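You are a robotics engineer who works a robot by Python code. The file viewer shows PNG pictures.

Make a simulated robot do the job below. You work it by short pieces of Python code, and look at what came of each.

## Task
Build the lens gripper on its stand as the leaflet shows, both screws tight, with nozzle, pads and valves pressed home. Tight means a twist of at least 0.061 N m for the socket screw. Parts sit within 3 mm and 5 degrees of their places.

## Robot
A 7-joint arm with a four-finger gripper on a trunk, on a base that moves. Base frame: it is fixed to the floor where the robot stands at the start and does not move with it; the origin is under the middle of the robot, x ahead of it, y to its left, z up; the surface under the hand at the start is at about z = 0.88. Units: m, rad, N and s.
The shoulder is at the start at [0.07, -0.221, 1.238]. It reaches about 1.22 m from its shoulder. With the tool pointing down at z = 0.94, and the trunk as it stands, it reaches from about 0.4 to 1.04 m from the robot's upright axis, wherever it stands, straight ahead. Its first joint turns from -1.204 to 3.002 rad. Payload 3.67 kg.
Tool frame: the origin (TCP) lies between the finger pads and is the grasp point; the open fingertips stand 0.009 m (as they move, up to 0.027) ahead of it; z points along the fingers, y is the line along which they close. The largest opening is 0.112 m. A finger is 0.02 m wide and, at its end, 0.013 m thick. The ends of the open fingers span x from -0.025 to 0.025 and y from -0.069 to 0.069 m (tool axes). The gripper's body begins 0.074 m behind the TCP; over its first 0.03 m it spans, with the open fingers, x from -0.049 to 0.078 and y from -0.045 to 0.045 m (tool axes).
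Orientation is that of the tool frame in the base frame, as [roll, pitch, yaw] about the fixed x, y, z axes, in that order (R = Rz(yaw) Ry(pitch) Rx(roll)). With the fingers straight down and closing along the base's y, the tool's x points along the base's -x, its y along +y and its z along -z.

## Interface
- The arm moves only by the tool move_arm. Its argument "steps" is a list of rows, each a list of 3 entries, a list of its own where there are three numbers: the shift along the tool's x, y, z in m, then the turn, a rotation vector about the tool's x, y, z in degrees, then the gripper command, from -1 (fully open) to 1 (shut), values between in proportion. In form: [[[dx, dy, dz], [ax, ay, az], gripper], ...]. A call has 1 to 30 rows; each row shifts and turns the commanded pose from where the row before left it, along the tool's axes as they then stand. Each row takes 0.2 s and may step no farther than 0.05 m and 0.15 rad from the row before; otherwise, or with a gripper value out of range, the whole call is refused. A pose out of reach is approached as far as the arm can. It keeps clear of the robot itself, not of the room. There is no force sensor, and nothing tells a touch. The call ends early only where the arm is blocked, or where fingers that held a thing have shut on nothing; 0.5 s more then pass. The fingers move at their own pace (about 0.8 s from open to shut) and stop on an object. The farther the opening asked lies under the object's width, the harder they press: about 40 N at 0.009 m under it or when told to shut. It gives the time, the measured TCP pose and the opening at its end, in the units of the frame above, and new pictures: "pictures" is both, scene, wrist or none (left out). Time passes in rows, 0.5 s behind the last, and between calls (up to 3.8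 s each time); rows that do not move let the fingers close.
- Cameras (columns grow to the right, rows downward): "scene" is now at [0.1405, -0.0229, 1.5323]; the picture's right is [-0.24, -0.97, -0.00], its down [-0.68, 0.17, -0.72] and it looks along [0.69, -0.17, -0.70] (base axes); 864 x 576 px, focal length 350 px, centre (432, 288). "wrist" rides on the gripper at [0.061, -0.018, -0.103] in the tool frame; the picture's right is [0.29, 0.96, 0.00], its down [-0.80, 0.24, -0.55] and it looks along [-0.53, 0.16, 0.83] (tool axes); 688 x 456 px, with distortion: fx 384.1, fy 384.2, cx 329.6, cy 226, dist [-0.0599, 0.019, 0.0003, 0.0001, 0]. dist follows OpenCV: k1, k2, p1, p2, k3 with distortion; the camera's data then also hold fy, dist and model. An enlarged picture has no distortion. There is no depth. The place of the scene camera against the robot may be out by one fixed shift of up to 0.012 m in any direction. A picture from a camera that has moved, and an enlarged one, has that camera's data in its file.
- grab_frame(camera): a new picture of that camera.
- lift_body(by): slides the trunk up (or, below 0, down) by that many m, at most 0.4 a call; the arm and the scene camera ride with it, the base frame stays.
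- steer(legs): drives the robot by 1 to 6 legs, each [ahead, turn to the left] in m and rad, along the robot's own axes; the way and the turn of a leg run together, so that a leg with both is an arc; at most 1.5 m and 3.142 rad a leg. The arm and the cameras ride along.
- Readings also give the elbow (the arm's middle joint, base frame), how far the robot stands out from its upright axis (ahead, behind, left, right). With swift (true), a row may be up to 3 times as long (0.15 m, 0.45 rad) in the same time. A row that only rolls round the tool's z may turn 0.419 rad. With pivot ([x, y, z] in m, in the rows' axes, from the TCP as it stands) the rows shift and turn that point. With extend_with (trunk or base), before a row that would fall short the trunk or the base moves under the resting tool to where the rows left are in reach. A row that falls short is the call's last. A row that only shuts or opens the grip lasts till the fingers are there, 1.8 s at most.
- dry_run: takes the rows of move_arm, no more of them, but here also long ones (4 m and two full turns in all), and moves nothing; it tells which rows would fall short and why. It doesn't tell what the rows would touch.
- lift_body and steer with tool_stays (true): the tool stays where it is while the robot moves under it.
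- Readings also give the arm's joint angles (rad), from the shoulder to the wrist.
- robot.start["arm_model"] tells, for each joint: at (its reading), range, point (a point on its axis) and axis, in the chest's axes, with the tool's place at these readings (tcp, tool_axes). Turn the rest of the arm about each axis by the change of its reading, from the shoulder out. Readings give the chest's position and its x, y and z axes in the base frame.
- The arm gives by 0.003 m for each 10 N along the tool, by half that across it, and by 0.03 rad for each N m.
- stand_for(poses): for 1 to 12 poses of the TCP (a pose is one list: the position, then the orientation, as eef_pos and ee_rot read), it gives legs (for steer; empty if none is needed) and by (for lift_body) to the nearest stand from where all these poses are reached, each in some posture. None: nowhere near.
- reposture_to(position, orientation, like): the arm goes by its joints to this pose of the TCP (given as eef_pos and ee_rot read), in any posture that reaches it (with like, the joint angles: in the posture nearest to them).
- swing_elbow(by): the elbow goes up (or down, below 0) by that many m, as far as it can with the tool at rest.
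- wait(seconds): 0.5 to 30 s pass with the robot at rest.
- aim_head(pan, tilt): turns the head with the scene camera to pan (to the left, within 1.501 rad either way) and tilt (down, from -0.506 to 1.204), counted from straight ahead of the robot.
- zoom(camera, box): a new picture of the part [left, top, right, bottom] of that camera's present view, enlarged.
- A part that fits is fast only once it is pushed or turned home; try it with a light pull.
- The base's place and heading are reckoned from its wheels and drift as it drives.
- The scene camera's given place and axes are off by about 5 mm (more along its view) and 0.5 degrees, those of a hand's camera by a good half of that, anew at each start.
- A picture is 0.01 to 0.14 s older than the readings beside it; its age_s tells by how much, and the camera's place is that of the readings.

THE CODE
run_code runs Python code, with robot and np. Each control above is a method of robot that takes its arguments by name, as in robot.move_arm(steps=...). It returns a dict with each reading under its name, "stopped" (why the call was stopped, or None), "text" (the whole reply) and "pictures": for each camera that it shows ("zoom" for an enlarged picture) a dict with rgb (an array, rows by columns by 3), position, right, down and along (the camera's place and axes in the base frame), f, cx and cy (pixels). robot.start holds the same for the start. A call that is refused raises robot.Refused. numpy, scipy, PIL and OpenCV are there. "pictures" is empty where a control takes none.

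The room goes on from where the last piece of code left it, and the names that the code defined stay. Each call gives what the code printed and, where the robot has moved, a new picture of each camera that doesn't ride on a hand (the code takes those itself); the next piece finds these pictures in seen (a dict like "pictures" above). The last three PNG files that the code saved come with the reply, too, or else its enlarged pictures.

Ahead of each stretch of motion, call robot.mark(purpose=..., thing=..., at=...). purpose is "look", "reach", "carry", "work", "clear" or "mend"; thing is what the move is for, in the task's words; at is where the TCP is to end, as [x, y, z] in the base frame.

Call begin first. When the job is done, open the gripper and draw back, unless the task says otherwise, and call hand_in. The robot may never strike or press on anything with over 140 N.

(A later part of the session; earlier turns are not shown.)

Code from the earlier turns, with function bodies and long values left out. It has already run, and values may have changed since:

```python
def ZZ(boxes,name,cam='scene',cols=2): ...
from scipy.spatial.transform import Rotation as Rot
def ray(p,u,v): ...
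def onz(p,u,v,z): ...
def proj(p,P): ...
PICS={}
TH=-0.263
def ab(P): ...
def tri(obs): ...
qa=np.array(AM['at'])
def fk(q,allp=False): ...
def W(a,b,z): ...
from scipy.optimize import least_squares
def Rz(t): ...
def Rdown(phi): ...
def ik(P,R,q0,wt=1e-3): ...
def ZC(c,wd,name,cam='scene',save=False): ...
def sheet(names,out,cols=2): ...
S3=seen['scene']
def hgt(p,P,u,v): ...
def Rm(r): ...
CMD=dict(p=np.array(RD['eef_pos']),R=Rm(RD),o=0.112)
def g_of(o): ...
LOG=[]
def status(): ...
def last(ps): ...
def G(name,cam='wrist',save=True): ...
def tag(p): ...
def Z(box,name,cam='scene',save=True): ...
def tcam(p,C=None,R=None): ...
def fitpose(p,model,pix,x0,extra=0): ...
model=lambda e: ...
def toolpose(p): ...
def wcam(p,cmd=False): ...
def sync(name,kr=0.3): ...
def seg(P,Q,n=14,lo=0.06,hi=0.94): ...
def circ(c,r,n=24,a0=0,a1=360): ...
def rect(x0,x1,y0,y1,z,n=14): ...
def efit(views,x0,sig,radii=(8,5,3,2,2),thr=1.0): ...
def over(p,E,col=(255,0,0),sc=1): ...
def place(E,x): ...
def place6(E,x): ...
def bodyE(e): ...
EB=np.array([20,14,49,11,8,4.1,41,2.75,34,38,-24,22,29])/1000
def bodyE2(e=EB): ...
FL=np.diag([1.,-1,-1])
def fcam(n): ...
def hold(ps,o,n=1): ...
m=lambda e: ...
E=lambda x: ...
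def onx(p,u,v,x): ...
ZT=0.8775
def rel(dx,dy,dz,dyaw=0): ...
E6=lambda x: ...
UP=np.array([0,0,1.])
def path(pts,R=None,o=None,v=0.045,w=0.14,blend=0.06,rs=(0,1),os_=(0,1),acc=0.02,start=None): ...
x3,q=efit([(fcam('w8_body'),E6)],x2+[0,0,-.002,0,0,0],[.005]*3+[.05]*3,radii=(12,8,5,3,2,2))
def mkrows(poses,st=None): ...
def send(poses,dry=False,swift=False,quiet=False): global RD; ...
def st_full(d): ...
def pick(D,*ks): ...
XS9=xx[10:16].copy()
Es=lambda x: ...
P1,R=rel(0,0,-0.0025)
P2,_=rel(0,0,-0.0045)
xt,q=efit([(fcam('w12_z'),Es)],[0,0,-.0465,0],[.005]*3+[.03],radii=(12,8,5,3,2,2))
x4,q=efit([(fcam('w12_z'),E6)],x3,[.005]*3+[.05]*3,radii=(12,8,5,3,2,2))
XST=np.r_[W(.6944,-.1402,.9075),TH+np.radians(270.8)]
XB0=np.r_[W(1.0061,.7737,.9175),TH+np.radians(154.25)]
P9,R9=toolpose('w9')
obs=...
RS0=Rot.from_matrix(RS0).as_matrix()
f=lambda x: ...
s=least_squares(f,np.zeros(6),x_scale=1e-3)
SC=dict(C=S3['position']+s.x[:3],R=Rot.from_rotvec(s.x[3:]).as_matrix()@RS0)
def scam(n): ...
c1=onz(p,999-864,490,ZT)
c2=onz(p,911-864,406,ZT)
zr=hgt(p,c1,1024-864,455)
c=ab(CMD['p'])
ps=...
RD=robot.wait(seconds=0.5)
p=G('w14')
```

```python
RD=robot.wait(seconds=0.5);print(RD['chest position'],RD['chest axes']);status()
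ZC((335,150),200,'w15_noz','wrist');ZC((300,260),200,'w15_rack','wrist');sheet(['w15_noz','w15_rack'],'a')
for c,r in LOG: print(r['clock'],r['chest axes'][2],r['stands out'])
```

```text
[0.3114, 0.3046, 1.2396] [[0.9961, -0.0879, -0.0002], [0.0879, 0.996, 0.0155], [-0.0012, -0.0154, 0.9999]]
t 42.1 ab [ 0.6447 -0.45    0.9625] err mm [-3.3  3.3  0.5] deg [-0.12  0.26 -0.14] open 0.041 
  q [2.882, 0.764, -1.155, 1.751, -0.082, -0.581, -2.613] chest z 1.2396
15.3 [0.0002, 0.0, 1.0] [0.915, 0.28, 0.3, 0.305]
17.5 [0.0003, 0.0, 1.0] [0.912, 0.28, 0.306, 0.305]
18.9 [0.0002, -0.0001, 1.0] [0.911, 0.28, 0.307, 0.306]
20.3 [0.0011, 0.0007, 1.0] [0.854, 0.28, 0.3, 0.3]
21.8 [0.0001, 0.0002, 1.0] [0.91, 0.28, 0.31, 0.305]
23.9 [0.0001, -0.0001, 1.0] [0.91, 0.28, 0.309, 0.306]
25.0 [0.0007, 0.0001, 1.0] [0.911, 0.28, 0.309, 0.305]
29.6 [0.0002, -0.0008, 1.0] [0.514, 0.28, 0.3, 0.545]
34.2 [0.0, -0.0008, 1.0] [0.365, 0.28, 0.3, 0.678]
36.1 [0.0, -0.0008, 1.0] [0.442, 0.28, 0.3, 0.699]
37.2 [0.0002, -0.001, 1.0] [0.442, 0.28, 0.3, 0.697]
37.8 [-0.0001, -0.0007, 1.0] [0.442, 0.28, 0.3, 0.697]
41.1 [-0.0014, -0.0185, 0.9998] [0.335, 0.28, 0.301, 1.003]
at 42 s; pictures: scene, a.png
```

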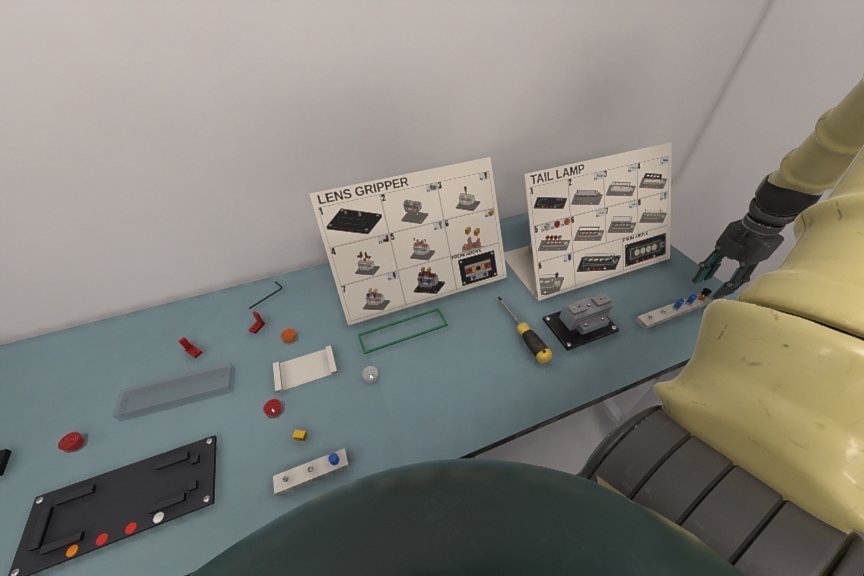

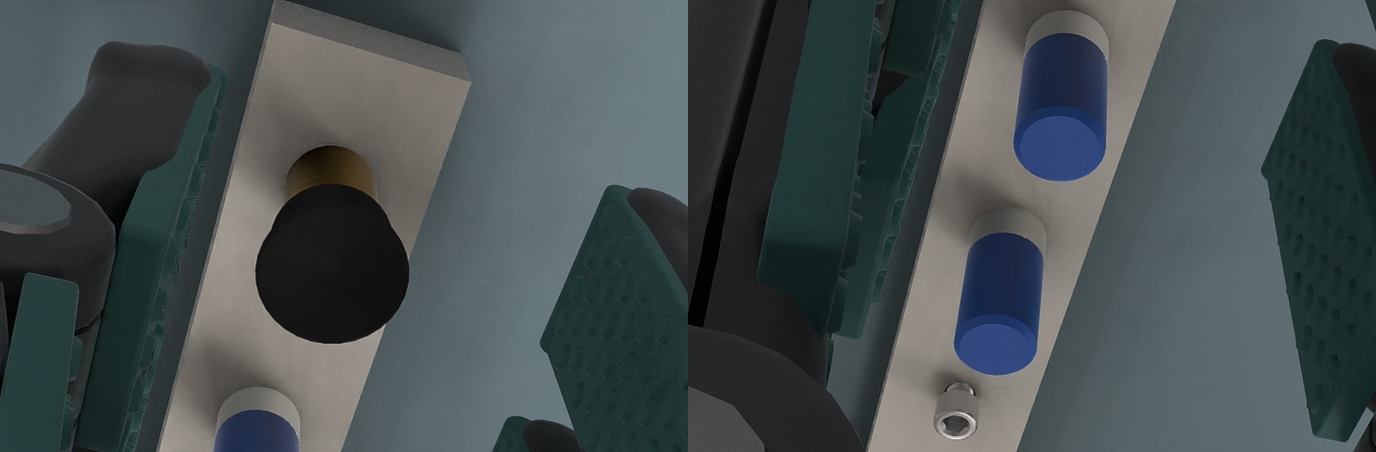

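```python
RD=robot.wait(seconds=1.5);print(RD['chest position'],RD['chest axes']);status()
for (a_,b_,h) in [(0.218,0.397,-5),(0.218,0.397,-8)]:
    Rb=Rz(TH+np.radians(h));c=W(a_,b_,1.238);print(a_,b_,h)
    for n,P in dict(f1=W(.955,.695,.93),f1up=W(.955,.695,1.0),f2=W(.97,.56,.93),key=W(1.07,.52,.905),pad=W(.67,.495,.91),stand=W(.69,-.14,1.0),noz=W(.645,-.45,.93)).items():
        q,e=ik(Rb.T@(P-c),Rb.T@Rdown(180),qa);print('  ',n,q.round(2),round(e,4),(Rb.T@(P-c)).round(2))
```

```text
[0.3116, 0.3105, 1.2389] [[0.9961, -0.088, -0.0001], [0.088, 0.9961, 0.011], [-0.0008, -0.011, 0.9999]]
t 43.6 ab [ 0.6467 -0.4543  0.9599] err mm [-1.3 -1.  -2.1] deg [ 0.11  0.26 -0.14] open 0.041 
  q [2.876, 0.787, -1.152, 1.723, -0.082, -0.595, -2.616] chest z 1.2389
0.218 0.397 -5
   f1 [ 1.94 -0.35  0.85  1.19 -0.82 -1.    1.1 ] 0.0 [ 0.71  0.36 -0.31]
   f1up [ 2.06 -0.35  0.85  1.21 -0.7  -1.04  1.04] 0.0 [ 0.71  0.36 -0.24]
   f2 [ 2.16 -0.35  0.51  1.42 -0.36 -0.75  0.75] 0.0 [ 0.73  0.23 -0.31]
   key [ 2.01 -0.35  0.38  1.14 -0.26 -0.86  0.56] 0.0 [ 0.84  0.2  -0.33]
   pad [ 2.43 -0.35  0.67  2.18 -0.79 -0.29  1.41] 0.0 [ 0.44  0.14 -0.33]
   stand [ 2.62  0.25 -0.49  2.19  0.13 -0.38 -0.76] 0.0 [ 0.52 -0.49 -0.24]
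   noz [ 2.46  0.65 -0.72  1.65  0.11 -0.59 -1.11] 0.0 [ 0.5  -0.81 -0.31]
0.218 0.397 -8
   f1 [ 1.85 -0.35  0.99  1.15 -1.   -1.1   1.14] 0.0 [ 0.69  0.4  -0.31]
   f1up [ 1.97 -0.35  0.99  1.17 -0.88 -1.13  1.1 ] 0.0 [ 0.69  0.4  -0.24]
   f2 [ 2.12 -0.35  0.6   1.38 -0.48 -0.8   0.81] 0.0 [ 0.72  0.27 -0.31]
   key [ 1.97 -0.35  0.49  1.09 -0.41 -0.91  0.62] 0.0 [ 0.83  0.24 -0.33]
   pad [ 2.41 -0.35  0.72  2.16 -0.86 -0.33  1.45] 0.0 [ 0.43  0.16 -0.33]
   stand [ 2.59  0.22 -0.43  2.17  0.13 -0.39 -0.74] 0.0 [ 0.54 -0.47 -0.24]
   noz [ 2.42  0.61 -0.66  1.64  0.11 -0.59 -1.09] 0.0 [ 0.54 -0.78 -0.31]
at 44 s; pictures: scene
```

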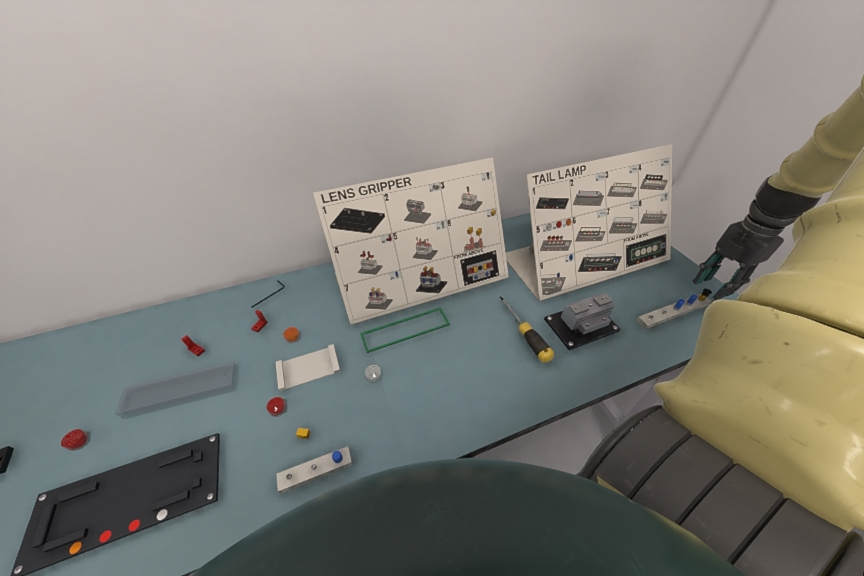

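```python
for i in range(6):
    RD=robot.wait(seconds=0.5);print(RD['clock'],RD['chest axes'][2],(ab(np.array(RD['eef_pos'])-CMD['p'])*1000).round(1))
    if abs(RD['chest axes'][2][1])>0.023: break
```

```text
44.1 [-0.0011, -0.0138, 0.9999] [-2.  -0.6 -0.8]
44.6 [-0.001, -0.0135, 0.9999] [-2.3  0.9 -1. ]
45.1 [-0.0009, -0.0117, 0.9999] [-2.3  1.3 -1. ]
45.6 [-0.0008, -0.0108, 0.9999] [-2.2  0.9 -1.4]
46.1 [-0.0008, -0.0113, 0.9999] [-1.6  0.9 -1.4]
46.6 [-0.0009, -0.0121, 0.9999] [-1.4  0.8 -1.3]
at 47 s; pictures: scene
```

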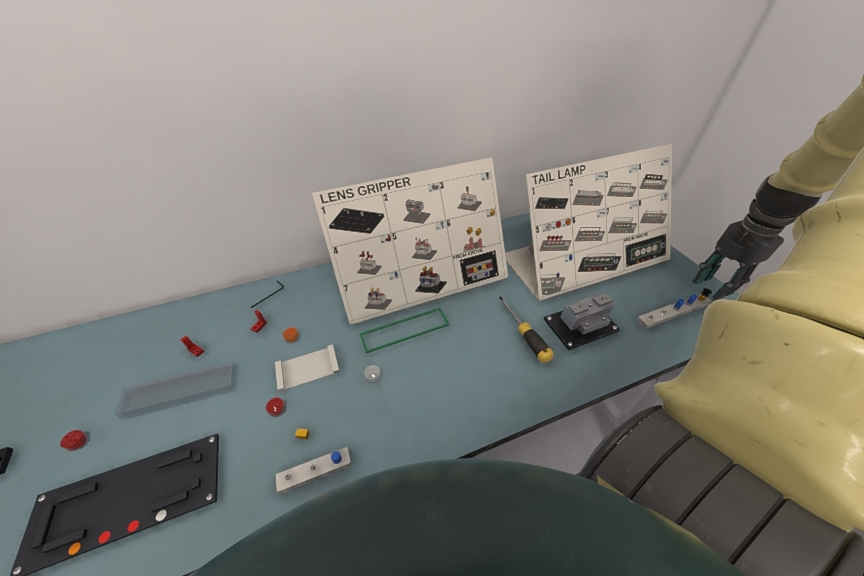

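```python
ZC((335,150),200,'w16_noz','wrist');ZC((300,260),200,'w16_rack','wrist')
p=fcam('w16_noz');Pz=toolpose('w16_noz')[0];print(ab(Pz))
def nozE(x):
    c=np.array([x[0],x[1],x[2]]);
    rk=np.vstack([seg((x[6],-.014,0),(x[6],.014,0)),seg((x[6],-.014,-.014),(x[6],.014,-.014)),seg((x[6],-.014,0),(-.04,-.014,0),24),seg((x[6],.014,0),(-.04,.014,0),24)])
    return np.vstack([circ(c+[0,0,x[4]],x[5],36,60,320),circ(c,x[7],14,-60,90),place(rk,x)])
xn,q=efit([(p,nozE)],[0,.001,.8915-Pz[2],0,.029,.009,.018,.0065],[.003,.003,.002,.02,.002,.001,.002,.001],radii=(16,12,8,5,3,2,2));print(xn*1000,q)
sheet([over(p,nozE(xn)),'w16_rack'],'a')
```

```text
[ 0.6465 -0.4531  0.9604]
[ -0.2174   2.4076 -65.4173   5.2962  31.0384   9.1231  18.3499   5.2554] (117, 0.05)
at 47 s; pictures: a.png
```

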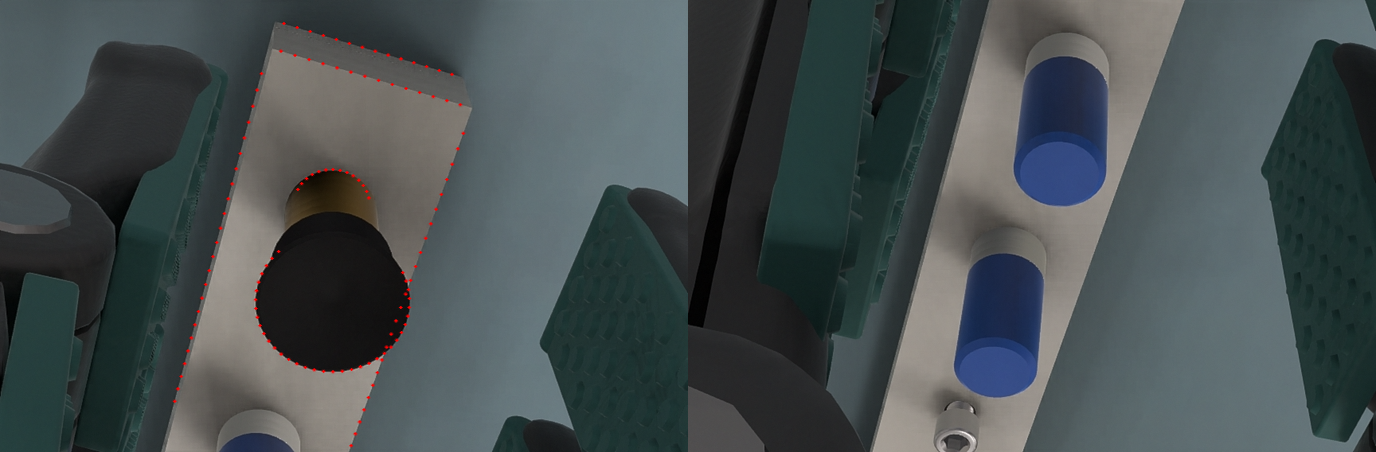

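```python
DRS=RS0.T@SC['R'];DCS=RS0.T@(SC['C']-S3['position'])
def scam(n):
    p=PICS[n] if isinstance(n,str) else n
    R=Rot.from_matrix(np.column_stack([p['right'],p['down'],p['along']])).as_matrix()
    return tcam(p,p['position']+R@DCS,R@DRS)
def sfcam(n,wn,refs=()):
    "scene camera in the flipped tool frame, shifted so that reference points agree"
    P,R=toolpose(wn);R=R@FL;s=scam(n);RR=R.T@np.column_stack([s['right'],s['down'],s['along']]);C=R.T@(s['position']-P)
    c=tcam(n,C,RR)
    if len(refs):
        ds=[]
        for X,uv in refs:
            o,d=ray(c,*uv);v=np.array(X)-o;ds.append(v-d*(v@d))
        print('ref shifts',(np.array(ds)*1000).round(1).tolist());c=tcam(n,C+np.mean(ds,0),RR)
    return c
def SZ(P,wd,name):
    c=proj(scam(G('_s','scene',False)),P);return ZC(c,wd,name)
SZ(W(.648,-.44,.925),54,'s16')
def tips(o): return np.array([[x,y,-.027] for x in(-.025,-.0047,.0047,.025) for y in(-o/2,o/2)])
sheet([over(sfcam('s16','w16_noz'),tips(.041))],'a',1)
```

```text
at 47 s; pictures: a.png
```

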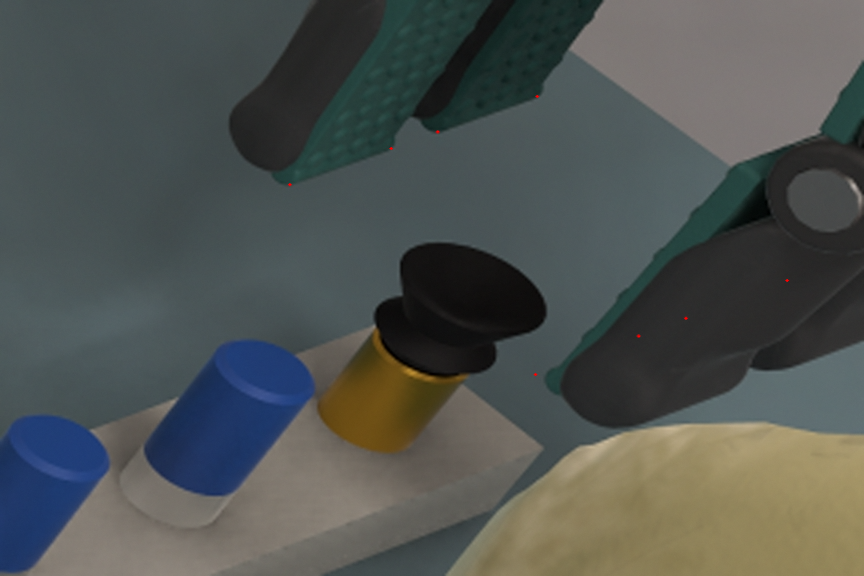

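```python
sc=sfcam('s16','w16_noz',[((-.025,.0205,-.027),(292,186)),((-.025,-.0205,-.027),(543,378))])
uv=proj(p,[xn[0],xn[1],xn[2]+xn[4]])
X,e=tri([(sc,474,288),(p,*uv)]);print('cup',X*1000,e*1000)
print('valve',tri([(sc,265,369),(fcam('w16_rack'),371,173)]))
print('rack corner',tri([(sc,544,448),(p,472,107)]))
```

```text
ref shifts [[-0.1, 0.4, 0.1], [-0.4, 1.0, -0.0]]
cup [ -2.3125   1.671  -39.0296] 0.07993998447673284
valve (array([-0.0426,  0.0016, -0.0406]), np.float64(0.00015151622320923775))
rack corner (array([ 0.0176, -0.0122, -0.0682]), np.float64(0.00019310928048021136))
at 47 s; pictures: none, as the robot has not moved
```

```python
P,R=rel(-0.0023,0.0017,-0.027)
send(path([P],R,0.03,v=0.009,acc=0.01))
print(RD['chest axes'][2])
ZC((335,175),160,'w17_noz','wrist');SZ(W(.648,-.445,.915),54,'s17')
p=fcam('w17_noz');cupE=lambda x:circ(x[:3],.0094,36,60,320)
xc,q=efit([(p,cupE)],[0,0,-.012],[.003]*3,radii=(20,12,8,5,3,2,2));print(xc*1000,q)
sheet([over(p,cupE(xc)),'s17'],'a')
```

```text
t 48.9 ab [ 0.6479 -0.4506  0.9347] err mm [-1.7  0.3 -0.3] deg [ 0.06 -0.09 -0.25] open 0.0291 
  q [2.864, 0.808, -1.136, 1.74, -0.089, -0.548, -2.604] chest z 1.239
[-0.0013, -0.0154, 0.9999]
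[  0.4564  -0.5658 -13.2109] (35, 0.12)
at 49 s; pictures: scene, a.png
```

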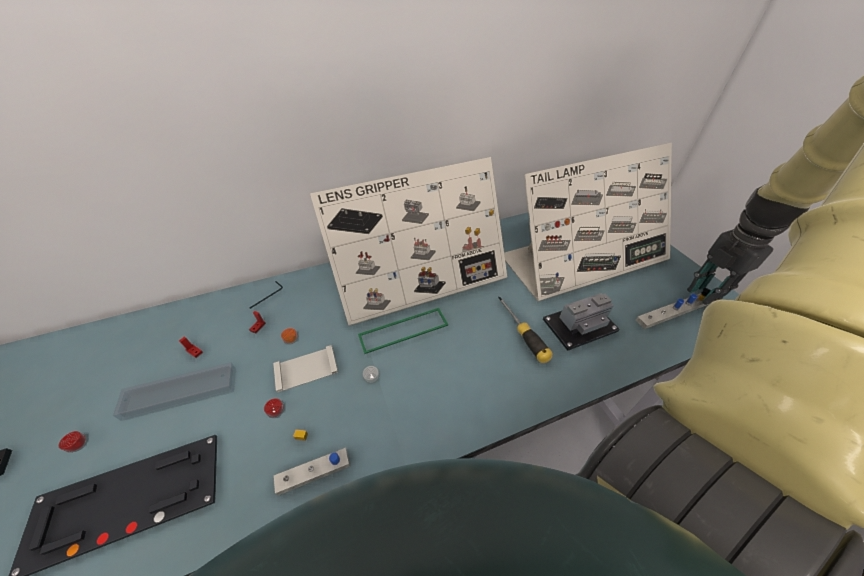

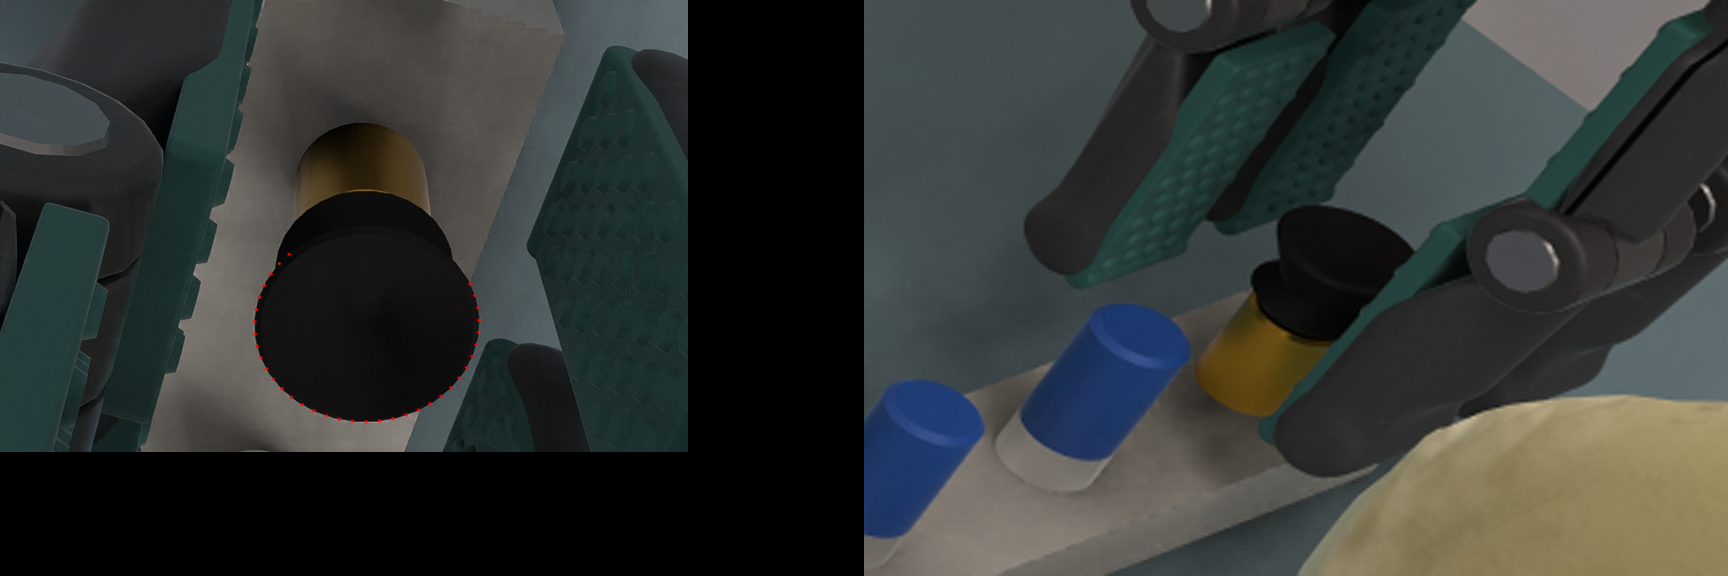

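```python
P,R=rel(0.0004,-0.0004,-0.001)
send([(P,R,0.024),(P,R,0),(P,R,0)])
print(RD['chest axes'][2])
ZC((335,175),160,'w18_noz','wrist');SZ(W(.648,-.445,.915),54,'s18')
sheet(['w18_noz','s18'],'a')
```

```text
t 50.2 ab [ 0.6488 -0.4509  0.9349] err mm [-0.4  0.5  0.9] deg [ 0.23 -0.09 -0.25] open 0.0142 
  q [2.861, 0.82, -1.133, 1.723, -0.091, -0.559, -2.606] chest z 1.2395
[-0.0009, -0.0114, 0.9999]
at 50 s; pictures: scene, a.png
```

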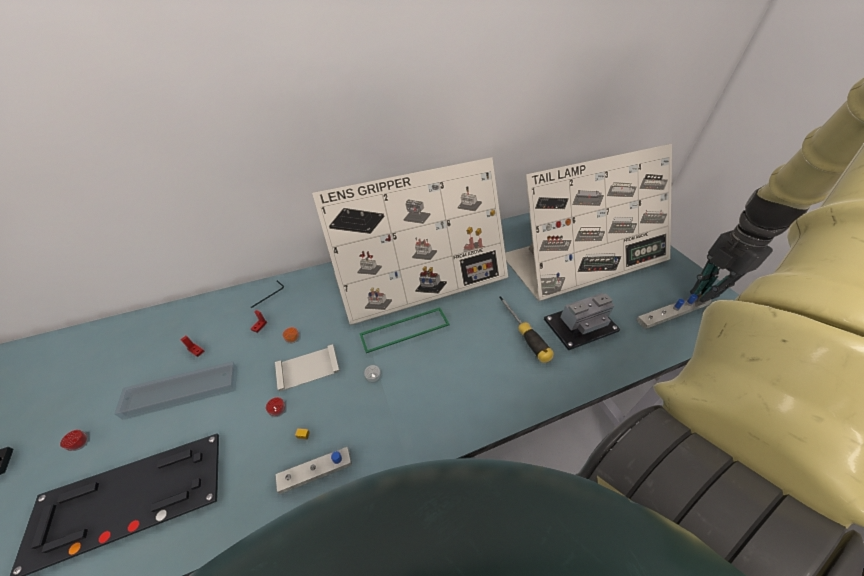

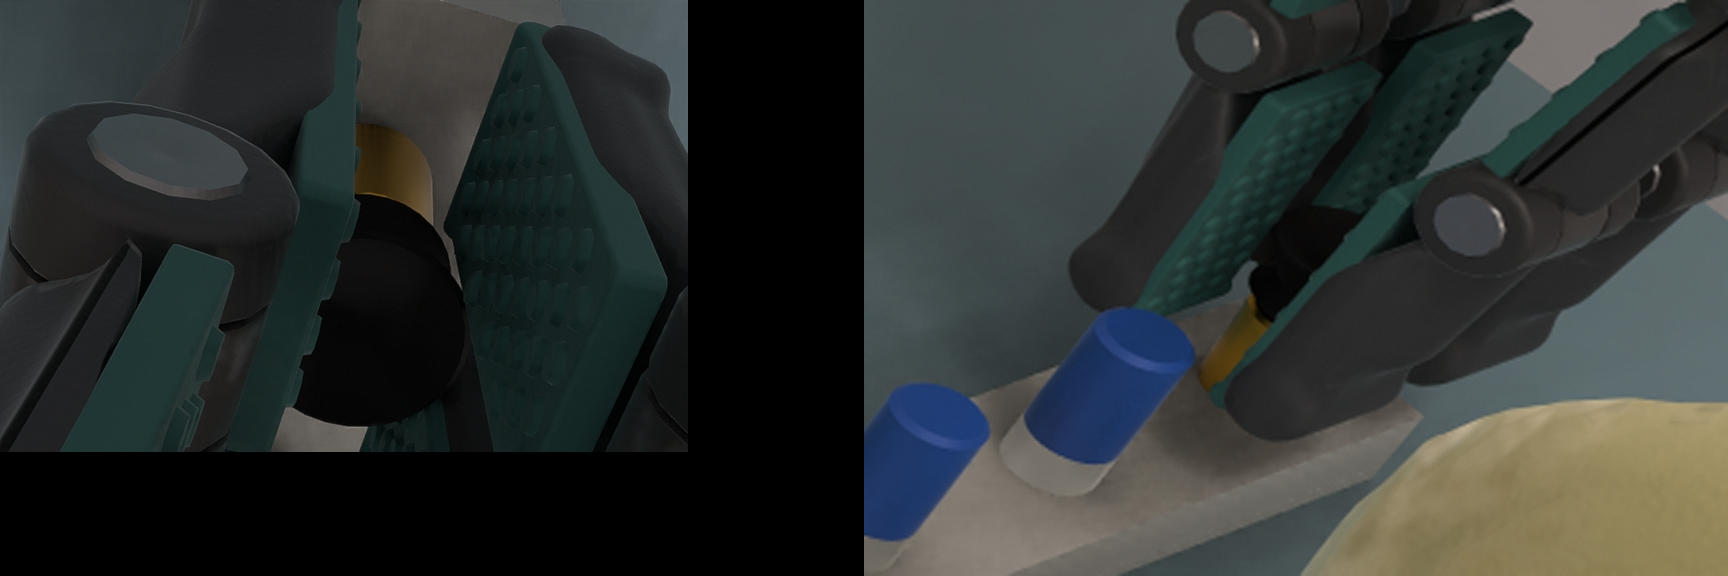

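```python
robot.mark(purpose='carry',thing='nozzle',at=list(W(0.6942,-0.1402,0.99)))
c=ab(CMD['p'])
ps=path([W(c[0],c[1],1.0),W(0.685,-0.165,1.032),W(0.6945,-0.1402,1.014)],Rdown(270.9),v=0.026,acc=0.004,blend=0.035)
print(len(ps));send(ps);print(RD['chest axes'][2])
G('w19');ZC((345,160),260,'w19_z','wrist');SZ(W(.694,-.14,.962),60,'s19');sheet(['w19_z','s19'],'a')
```

```text
25
t 56.3 ab [ 0.6923 -0.1422  1.0139] err mm [-2.2 -2.  -0.1] deg [ 0.23 -0.03  0.12] open 0.0142 
  q [2.789, 0.389, -0.84, 2.262, 0.059, -0.363, -2.374] chest z 1.2372
[-0.0001, -0.0005, 1.0]
at 56 s; pictures: scene, w19.png, a.png
```

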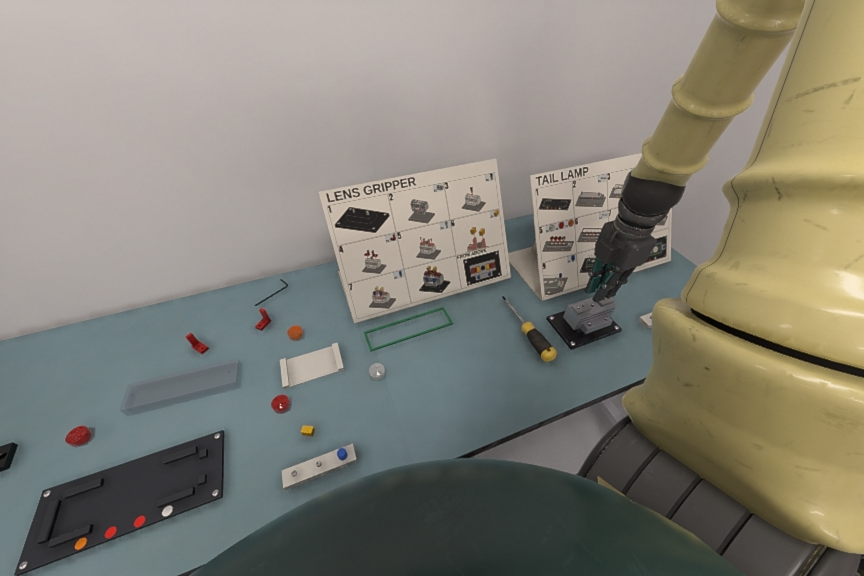

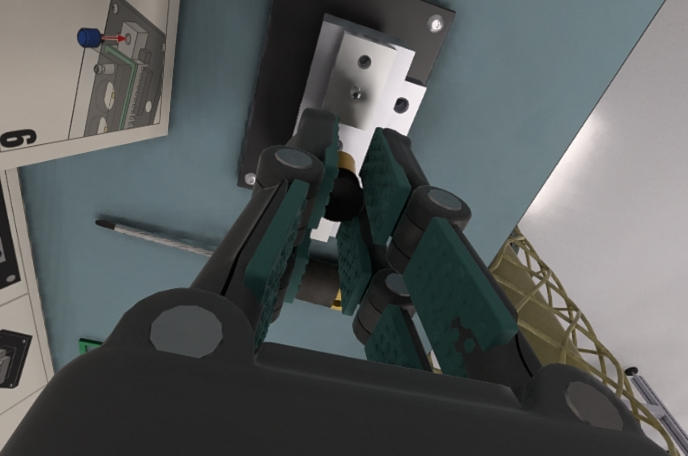

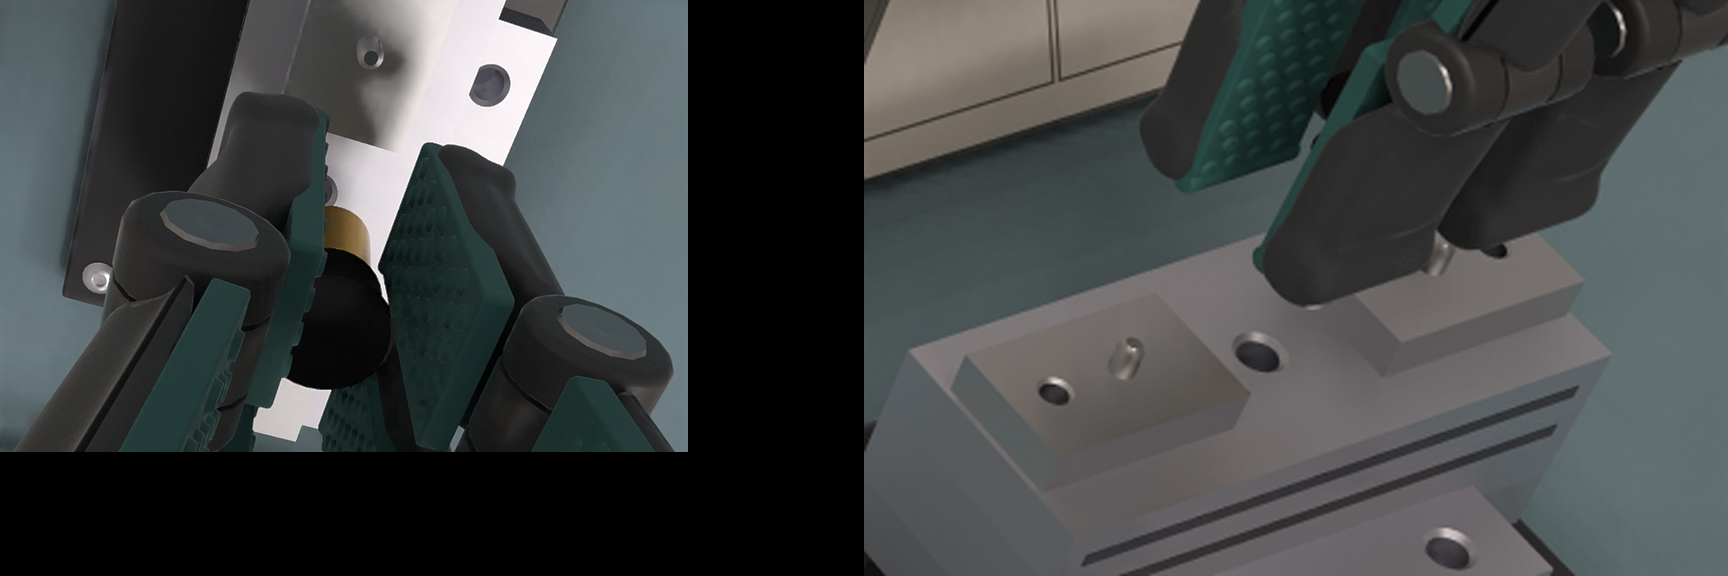

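```python
def hitbox(C,X,lo,hi):
    d=X-C;d=np.where(abs(d)<1e-12,1e-12,d);t1=(np.array(lo)-C)/d;t2=(np.array(hi)-C)/d
    tn=np.minimum(t1,t2).max(1);tf=np.maximum(t1,t2).min(1);return (tn<tf)&(tn<1-1e-4)&(tf>0)
def fingerboxes(o):
    h=o/2;bs=[]
    for s in(1,-1):
        for (x0,x1) in((.004,.0255),(-.0255,-.004)):
            bs.append(((x0,min(s*(h-.0008),s*(h+.015)),-.0278),(x1,max(s*(h-.0008),s*(h+.015)),.02)))
        bs.append(((-.028,min(s*(h+.002),s*(h+.026)),.008),(.028,max(s*(h+.002),s*(h+.026)),.036)))
        bs.append(((-.026,min(s*(h+.004),s*.045),.03),(.026,max(s*(h+.004),s*.045),.075)))
    bs.append(((-.049,-.045,.074),(.0275,.045,.1)))
    return bs
def vis(C,X,boxes):
    m=np.ones(len(X),bool)
    for lo,hi in boxes: m&=~hitbox(C,X,lo,hi)
    return m
e=EB
BODYE=np.vstack([rect(-.05,.05,-.02,.02,0,30),rect(.014,.049,-.011,.011,.008),rect(-.014,-.049,-.011,.011,.008),circ((0,0,0),e[5]),circ((.041,0,.008),e[7]),circ((-.041,0,.008),e[7]),
  rect(-.034,.034,-.038,-.02,-.024,18),circ((.022,-.029,-.024),e[5]),circ((-.022,-.029,-.024),e[5]),rect(-.05,.05,-.02,.02,-.04,20),rect(-.034,.034,-.038,-.02,-.04)]+[seg((x,y,0),(x,y,-.04),10) for x in(-.05,.05) for y in(-.02,.02)])
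m_=0.0002
BODYB=[((-.05+m_,-.02+m_,-.04),(.05-m_,.02-m_,-m_)),((.014+m_,-.011+m_,0),(.049-m_,.011-m_,.008-m_)),((-.049+m_,-.011+m_,0),(-.014-m_,.011-m_,.008-m_)),((-.034+m_,-.038+m_,-.04),(.034-m_,-.02,-.024-m_))]
def unplace(P,x): return (P-x[:3])@(Rot.from_rotvec([x[4],x[5],0]).as_matrix()@Rz(x[3]))
def in_tool(n,X):
    "pose [p,yaw] in base -> 6 pose in the flipped tool frame"
    P,R=toolpose(n);R=R@FL;M=R.T@Rz(X[3]);z=M[:,2];ax=np.cross([0,0,1],z);ax*=np.arccos(np.clip(z[2],-1,1))/(np.linalg.norm(ax)+1e-12)
    M2=Rot.from_rotvec(ax).as_matrix().T@M
    return np.r_[R.T@(X[:3]-P),np.arctan2(M2[1,0],M2[0,0]),ax[:2]]
def in_base(n,x):
    P,R=toolpose(n);R=R@FL;M=R@Rot.from_rotvec([x[4],x[5],0]).as_matrix()@Rz(x[3]);return np.r_[P+R@x[:3],np.arctan2(M[1,0],M[0,0])]
def fitobj(ns,EE,BB,x0,held=(),radii=(16,10,6,3,2,2),tilt=0.0004,pr='',sp=.003):
    V=[]
    for n in ns:
        p=fcam(n);m=vis(p['position'],place6(EE[:,0],x0),fingerboxes(p['rd']['opening'])+list(held))&vis(unplace(p['position'],x0),EE[:,0],BB)
        V.append((p,(lambda Em:lambda x:place6(Em,x))(EE[m])))
    x,q=efit(V,x0,[sp]*3+[.02,tilt,tilt],radii=radii)
    X=in_base(ns[0],x);print(pr,'tool mm',(x[:3]*1000).round(2),'deg',np.degrees(x[3:]).round(2),q,'| table',ab(X[:3]),round(np.degrees(X[3]-TH)%360,2))
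    return x,[over(p,E(x)) for p,E in V]
XBD=np.r_[W(.6942,-.1402,.948),TH+np.radians(270.8)]
ZC((370,80),240,'w19_b','wrist');ZC((335,175),160,'w19_noz','wrist')
xb,ims=fitobj(['w19_b','w19_z'],BODYE,BODYB,in_tool('w19',XBD),held=[((-.009,-.009,-.042),(.009,.009,-.012))])
def nzE(x,a):
    return place6(np.vstack([circ((0,0,0),.0094,30,*a[0]),circ((0,0,-.0292),x[6],20,*a[1])]),x)
x17,q=efit([(fcam('w17_noz'),lambda x:nzE(x,[(70,310),(-90,100)]))],[.0005,-.0006,-.0132,0,0,0,.0065],[.002]*3+[1e-6,.01,.01,.001]);print(x17*1000,q)
for n in('w18_noz','w19_noz'):
    En=lambda x:nzE(x,[(170,300),(-80,10)])
    x19,q=efit([(fcam(n),En)],np.r_[0,0,-.0125,x17[3:]],[.001]*3+[1e-6,.01,.01,1e-7],radii=(10,6,3,2,2));print(x19*1000,q,'brass bottom',place6(np.array([0,0,-.0292]),x19)*1000)
sheet(ims+[over(fcam('w19_noz'),En(x19))],'a')
```

```text
tool mm [ -1.4    0.72 -65.88] deg [-0.14 -0.04 -0.11] (297, 0.25) | table [ 0.6939 -0.1405  0.9485] 270.89
[  0.3852  -0.5928 -13.3966   0.      -5.8301  11.0919   6.5314] (49, 0.2)
[  0.025    0.4902 -12.7513  -0.     -56.7557 -12.8147   6.5314] (43, 0.17) brass bottom [  0.399   -1.1661 -41.9019]
[ -0.217    0.4263 -13.0651   0.     -54.0722  -8.3406   6.5314] (45, 0.26) brass bottom [  0.0264  -1.1518 -42.2215]
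at 56 s; pictures: a.png
```

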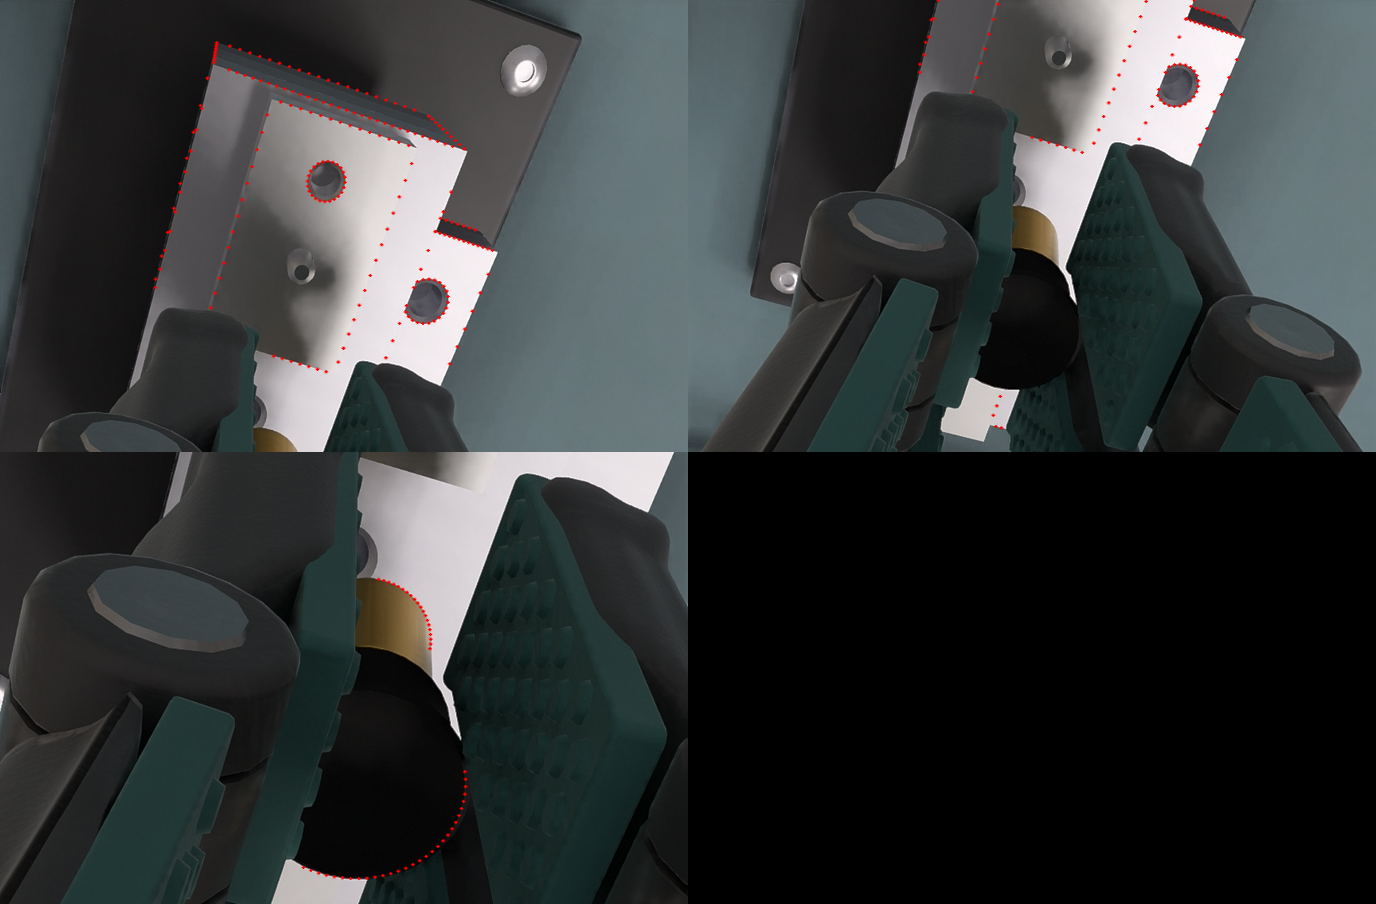

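```python
def T6(x):
    T=np.eye(4);T[:3,:3]=Rot.from_rotvec([x[4],x[5],0]).as_matrix()@Rz(x[3]);T[:3,3]=x[:3];return T
def Tt(x,y,z,yaw=0): return T6([x,y,z,yaw,0,0])
def goal(Ttgt,Tobj,st=None):
    st=st or CMD;D=Ttgt@np.linalg.inv(Tobj)
    return st['p']+st['R']@FL@D[:3,3],st['R']@FL@D[:3,:3]@FL
Tn=T6(x19[:6])
P,R=goal(T6(xb)@Tt(0,0,.0292+.011),Tn)
send(path([P],R,v=0.008))
ZC((370,80),240,'w20_b','wrist');ZC((335,175),160,'w20_noz','wrist');SZ(W(.694,-.14,.962),60,'s20')
xb,ims=fitobj(['w20_b'],BODYE,BODYB,in_tool('w20_b',XBD),held=[((-.009,-.009,-.042),(.009,.009,-.012))])
x20,q=efit([(fcam('w20_noz'),En)],x19,[.001]*3+[1e-6,.01,.01,1e-7],radii=(10,6,3,2,2));print(x20*1000,q)
def relp(Ta,Tb,pr=''):
    D=np.linalg.inv(Ta)@Tb;print(pr,'rel mm',(D[:3,3]*1000).round(2),'deg',np.degrees(Rot.from_matrix(D[:3,:3]).as_rotvec()).round(2));return D
relp(T6(xb),T6(x20[:6])@Tt(0,0,-.0292))
sheet(ims+[over(fcam('w20_noz'),En(x20)),'s20'],'a')
```

```text
t 57.2 ab [ 0.6932 -0.1393  1.0021] err mm [-0.9 -0.2  0.8] deg [0.15 0.22 0.25] open 0.0142 
  q [2.815, 0.435, -0.843, 2.279, 0.056, -0.295, -2.388] chest z 1.2372
 tool mm [  0.44  -1.75 -53.38] deg [-0.05 -2.89 -0.54] (204, 0.01) | table [ 0.6941 -0.14    0.9488] 270.97
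[ -0.4272   0.3693 -13.3618  -0.     -57.7116 -11.0655   6.5314] (45, 0.25)
 rel mm [-0.44 -0.12 10.88] deg [-0.41 -0.09  0.05]
at 57 s; pictures: scene, a.png
```

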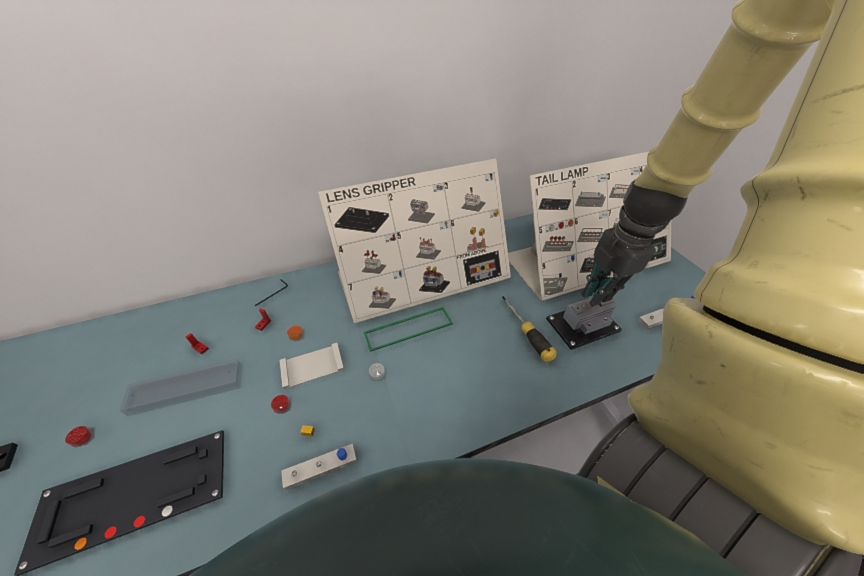

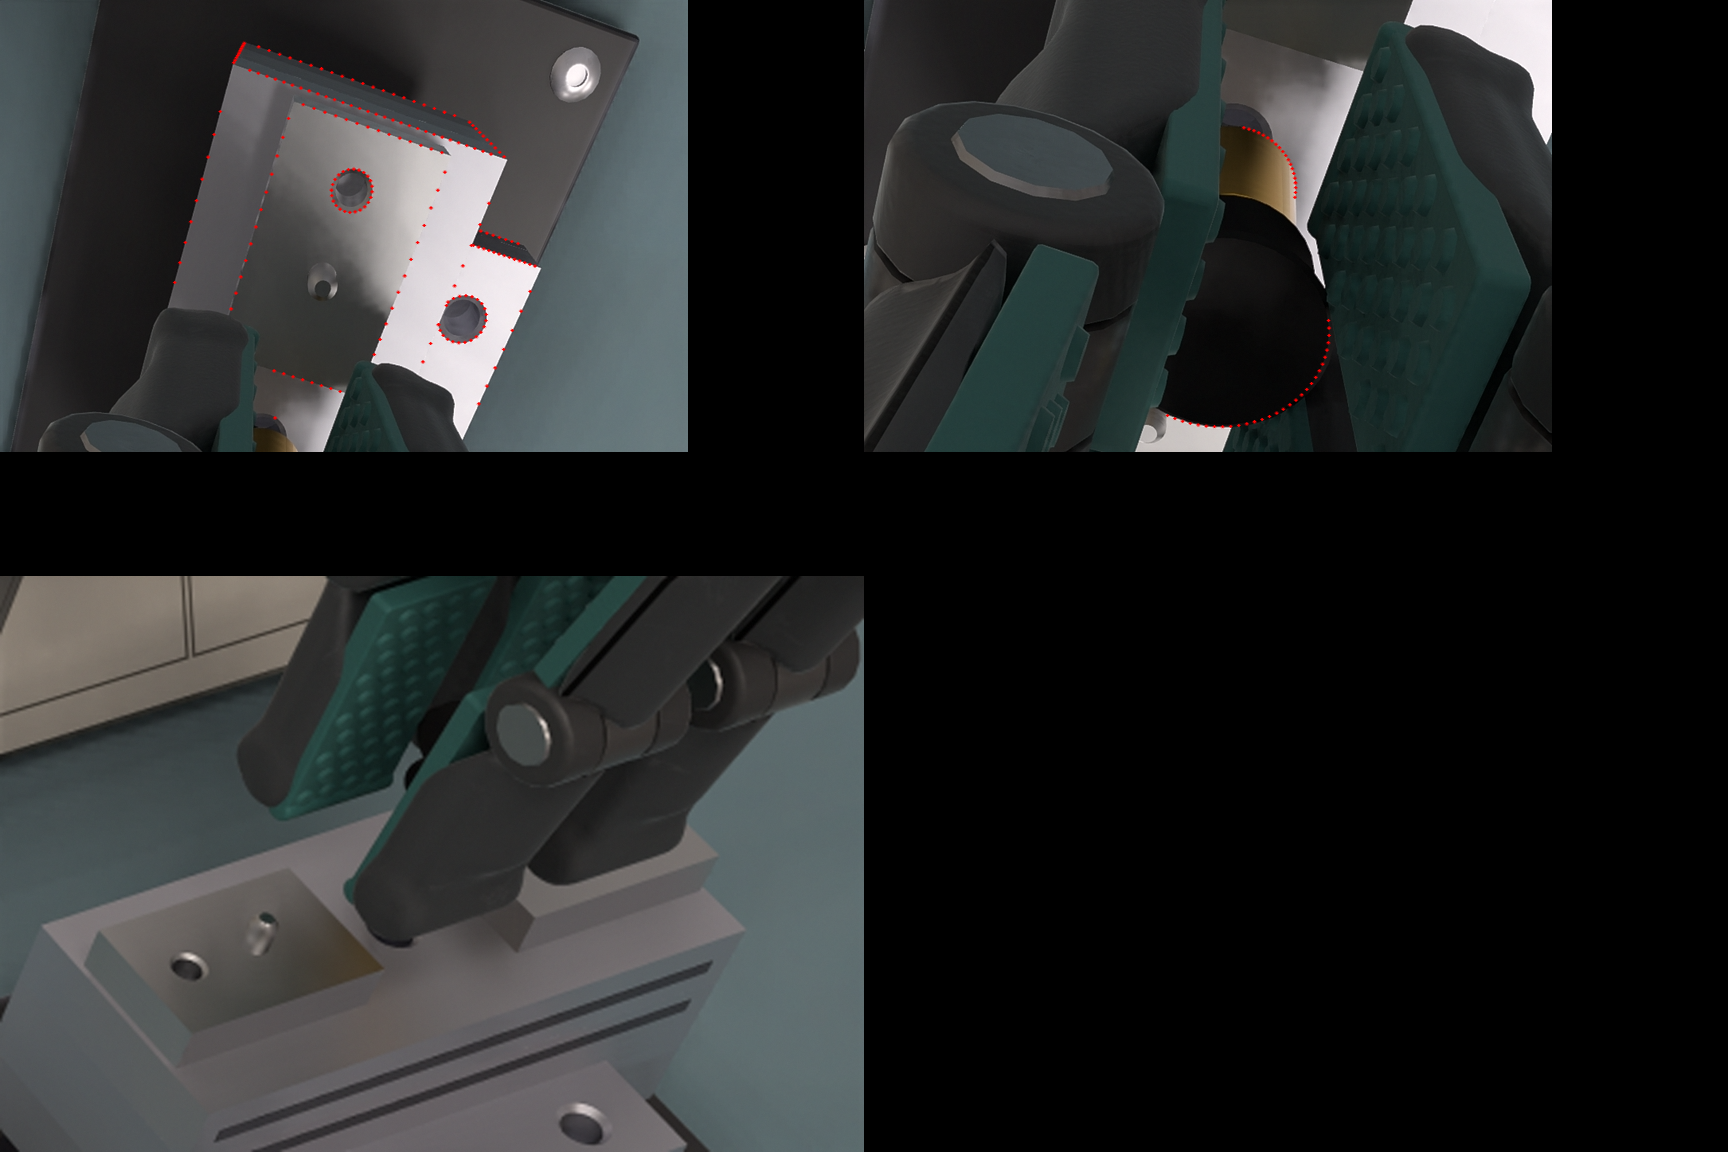

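```python
def BX(x,y,z): return Rz(XBD[3])@np.array([x,y,z])/1000
def step(*ds,o=None):
    "rows given as offsets (mm, body axes) from the commanded pose"
    P,R=CMD['p'].copy(),CMD['R'];o=CMD['o'] if o is None else o
    return send([(P+BX(*d),R,o) for d in ds])
robot.mark(purpose='work',thing='nozzle',at=list(CMD['p']-UP*.011))
step((.2,.1,-3),(.2,.1,-6),(.2,.1,-9),(.2,.1,-12),(.2,.1,-14))
def chk_noz(k):
    global xb,x20
    ZC((370,80),240,k+'b','wrist');ZC((335,175),160,k+'n','wrist');SZ(W(.694,-.14,.962),60,k+'s')
    xb,ims=fitobj([k+'b'],BODYE,BODYB,in_tool(k+'b',XBD),held=[((-.009,-.009,-.042),(.009,.009,-.012))])
    x20,q=efit([(fcam(k+'n'),En)],x20,[.001]*3+[1e-6,.01,.01,1e-7],radii=(10,6,3,2,2));print(x20*1000,q)
    relp(T6(xb),T6(x20[:6])@Tt(0,0,-.0292))
    sheet(ims+[over(fcam(k+'n'),En(x20)),k+'s'],'a')
chk_noz('n21')
```

```text
t 58.5 ab [ 0.6935 -0.1393  0.9916] err mm [-0.8 -0.1  4.3] deg [0.04 0.04 0.08] open 0.0142 
  q [2.8, 0.45, -0.834, 2.281, 0.051, -0.269, -2.382] chest z 1.2372
 tool mm [  0.21  -1.22 -44.56] deg [-0.14 -3.05 -0.34] (194, 0.24) | table [ 0.6946 -0.1398  0.9469] 270.79
[ -0.4978   0.3448 -13.4769  -0.     -58.6254 -14.5603   6.5314] (44, 0.23)
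 rel mm [-0.27 -0.25  1.92] deg [-0.31 -0.49  0.13]
at 59 s; pictures: scene, a.png
```

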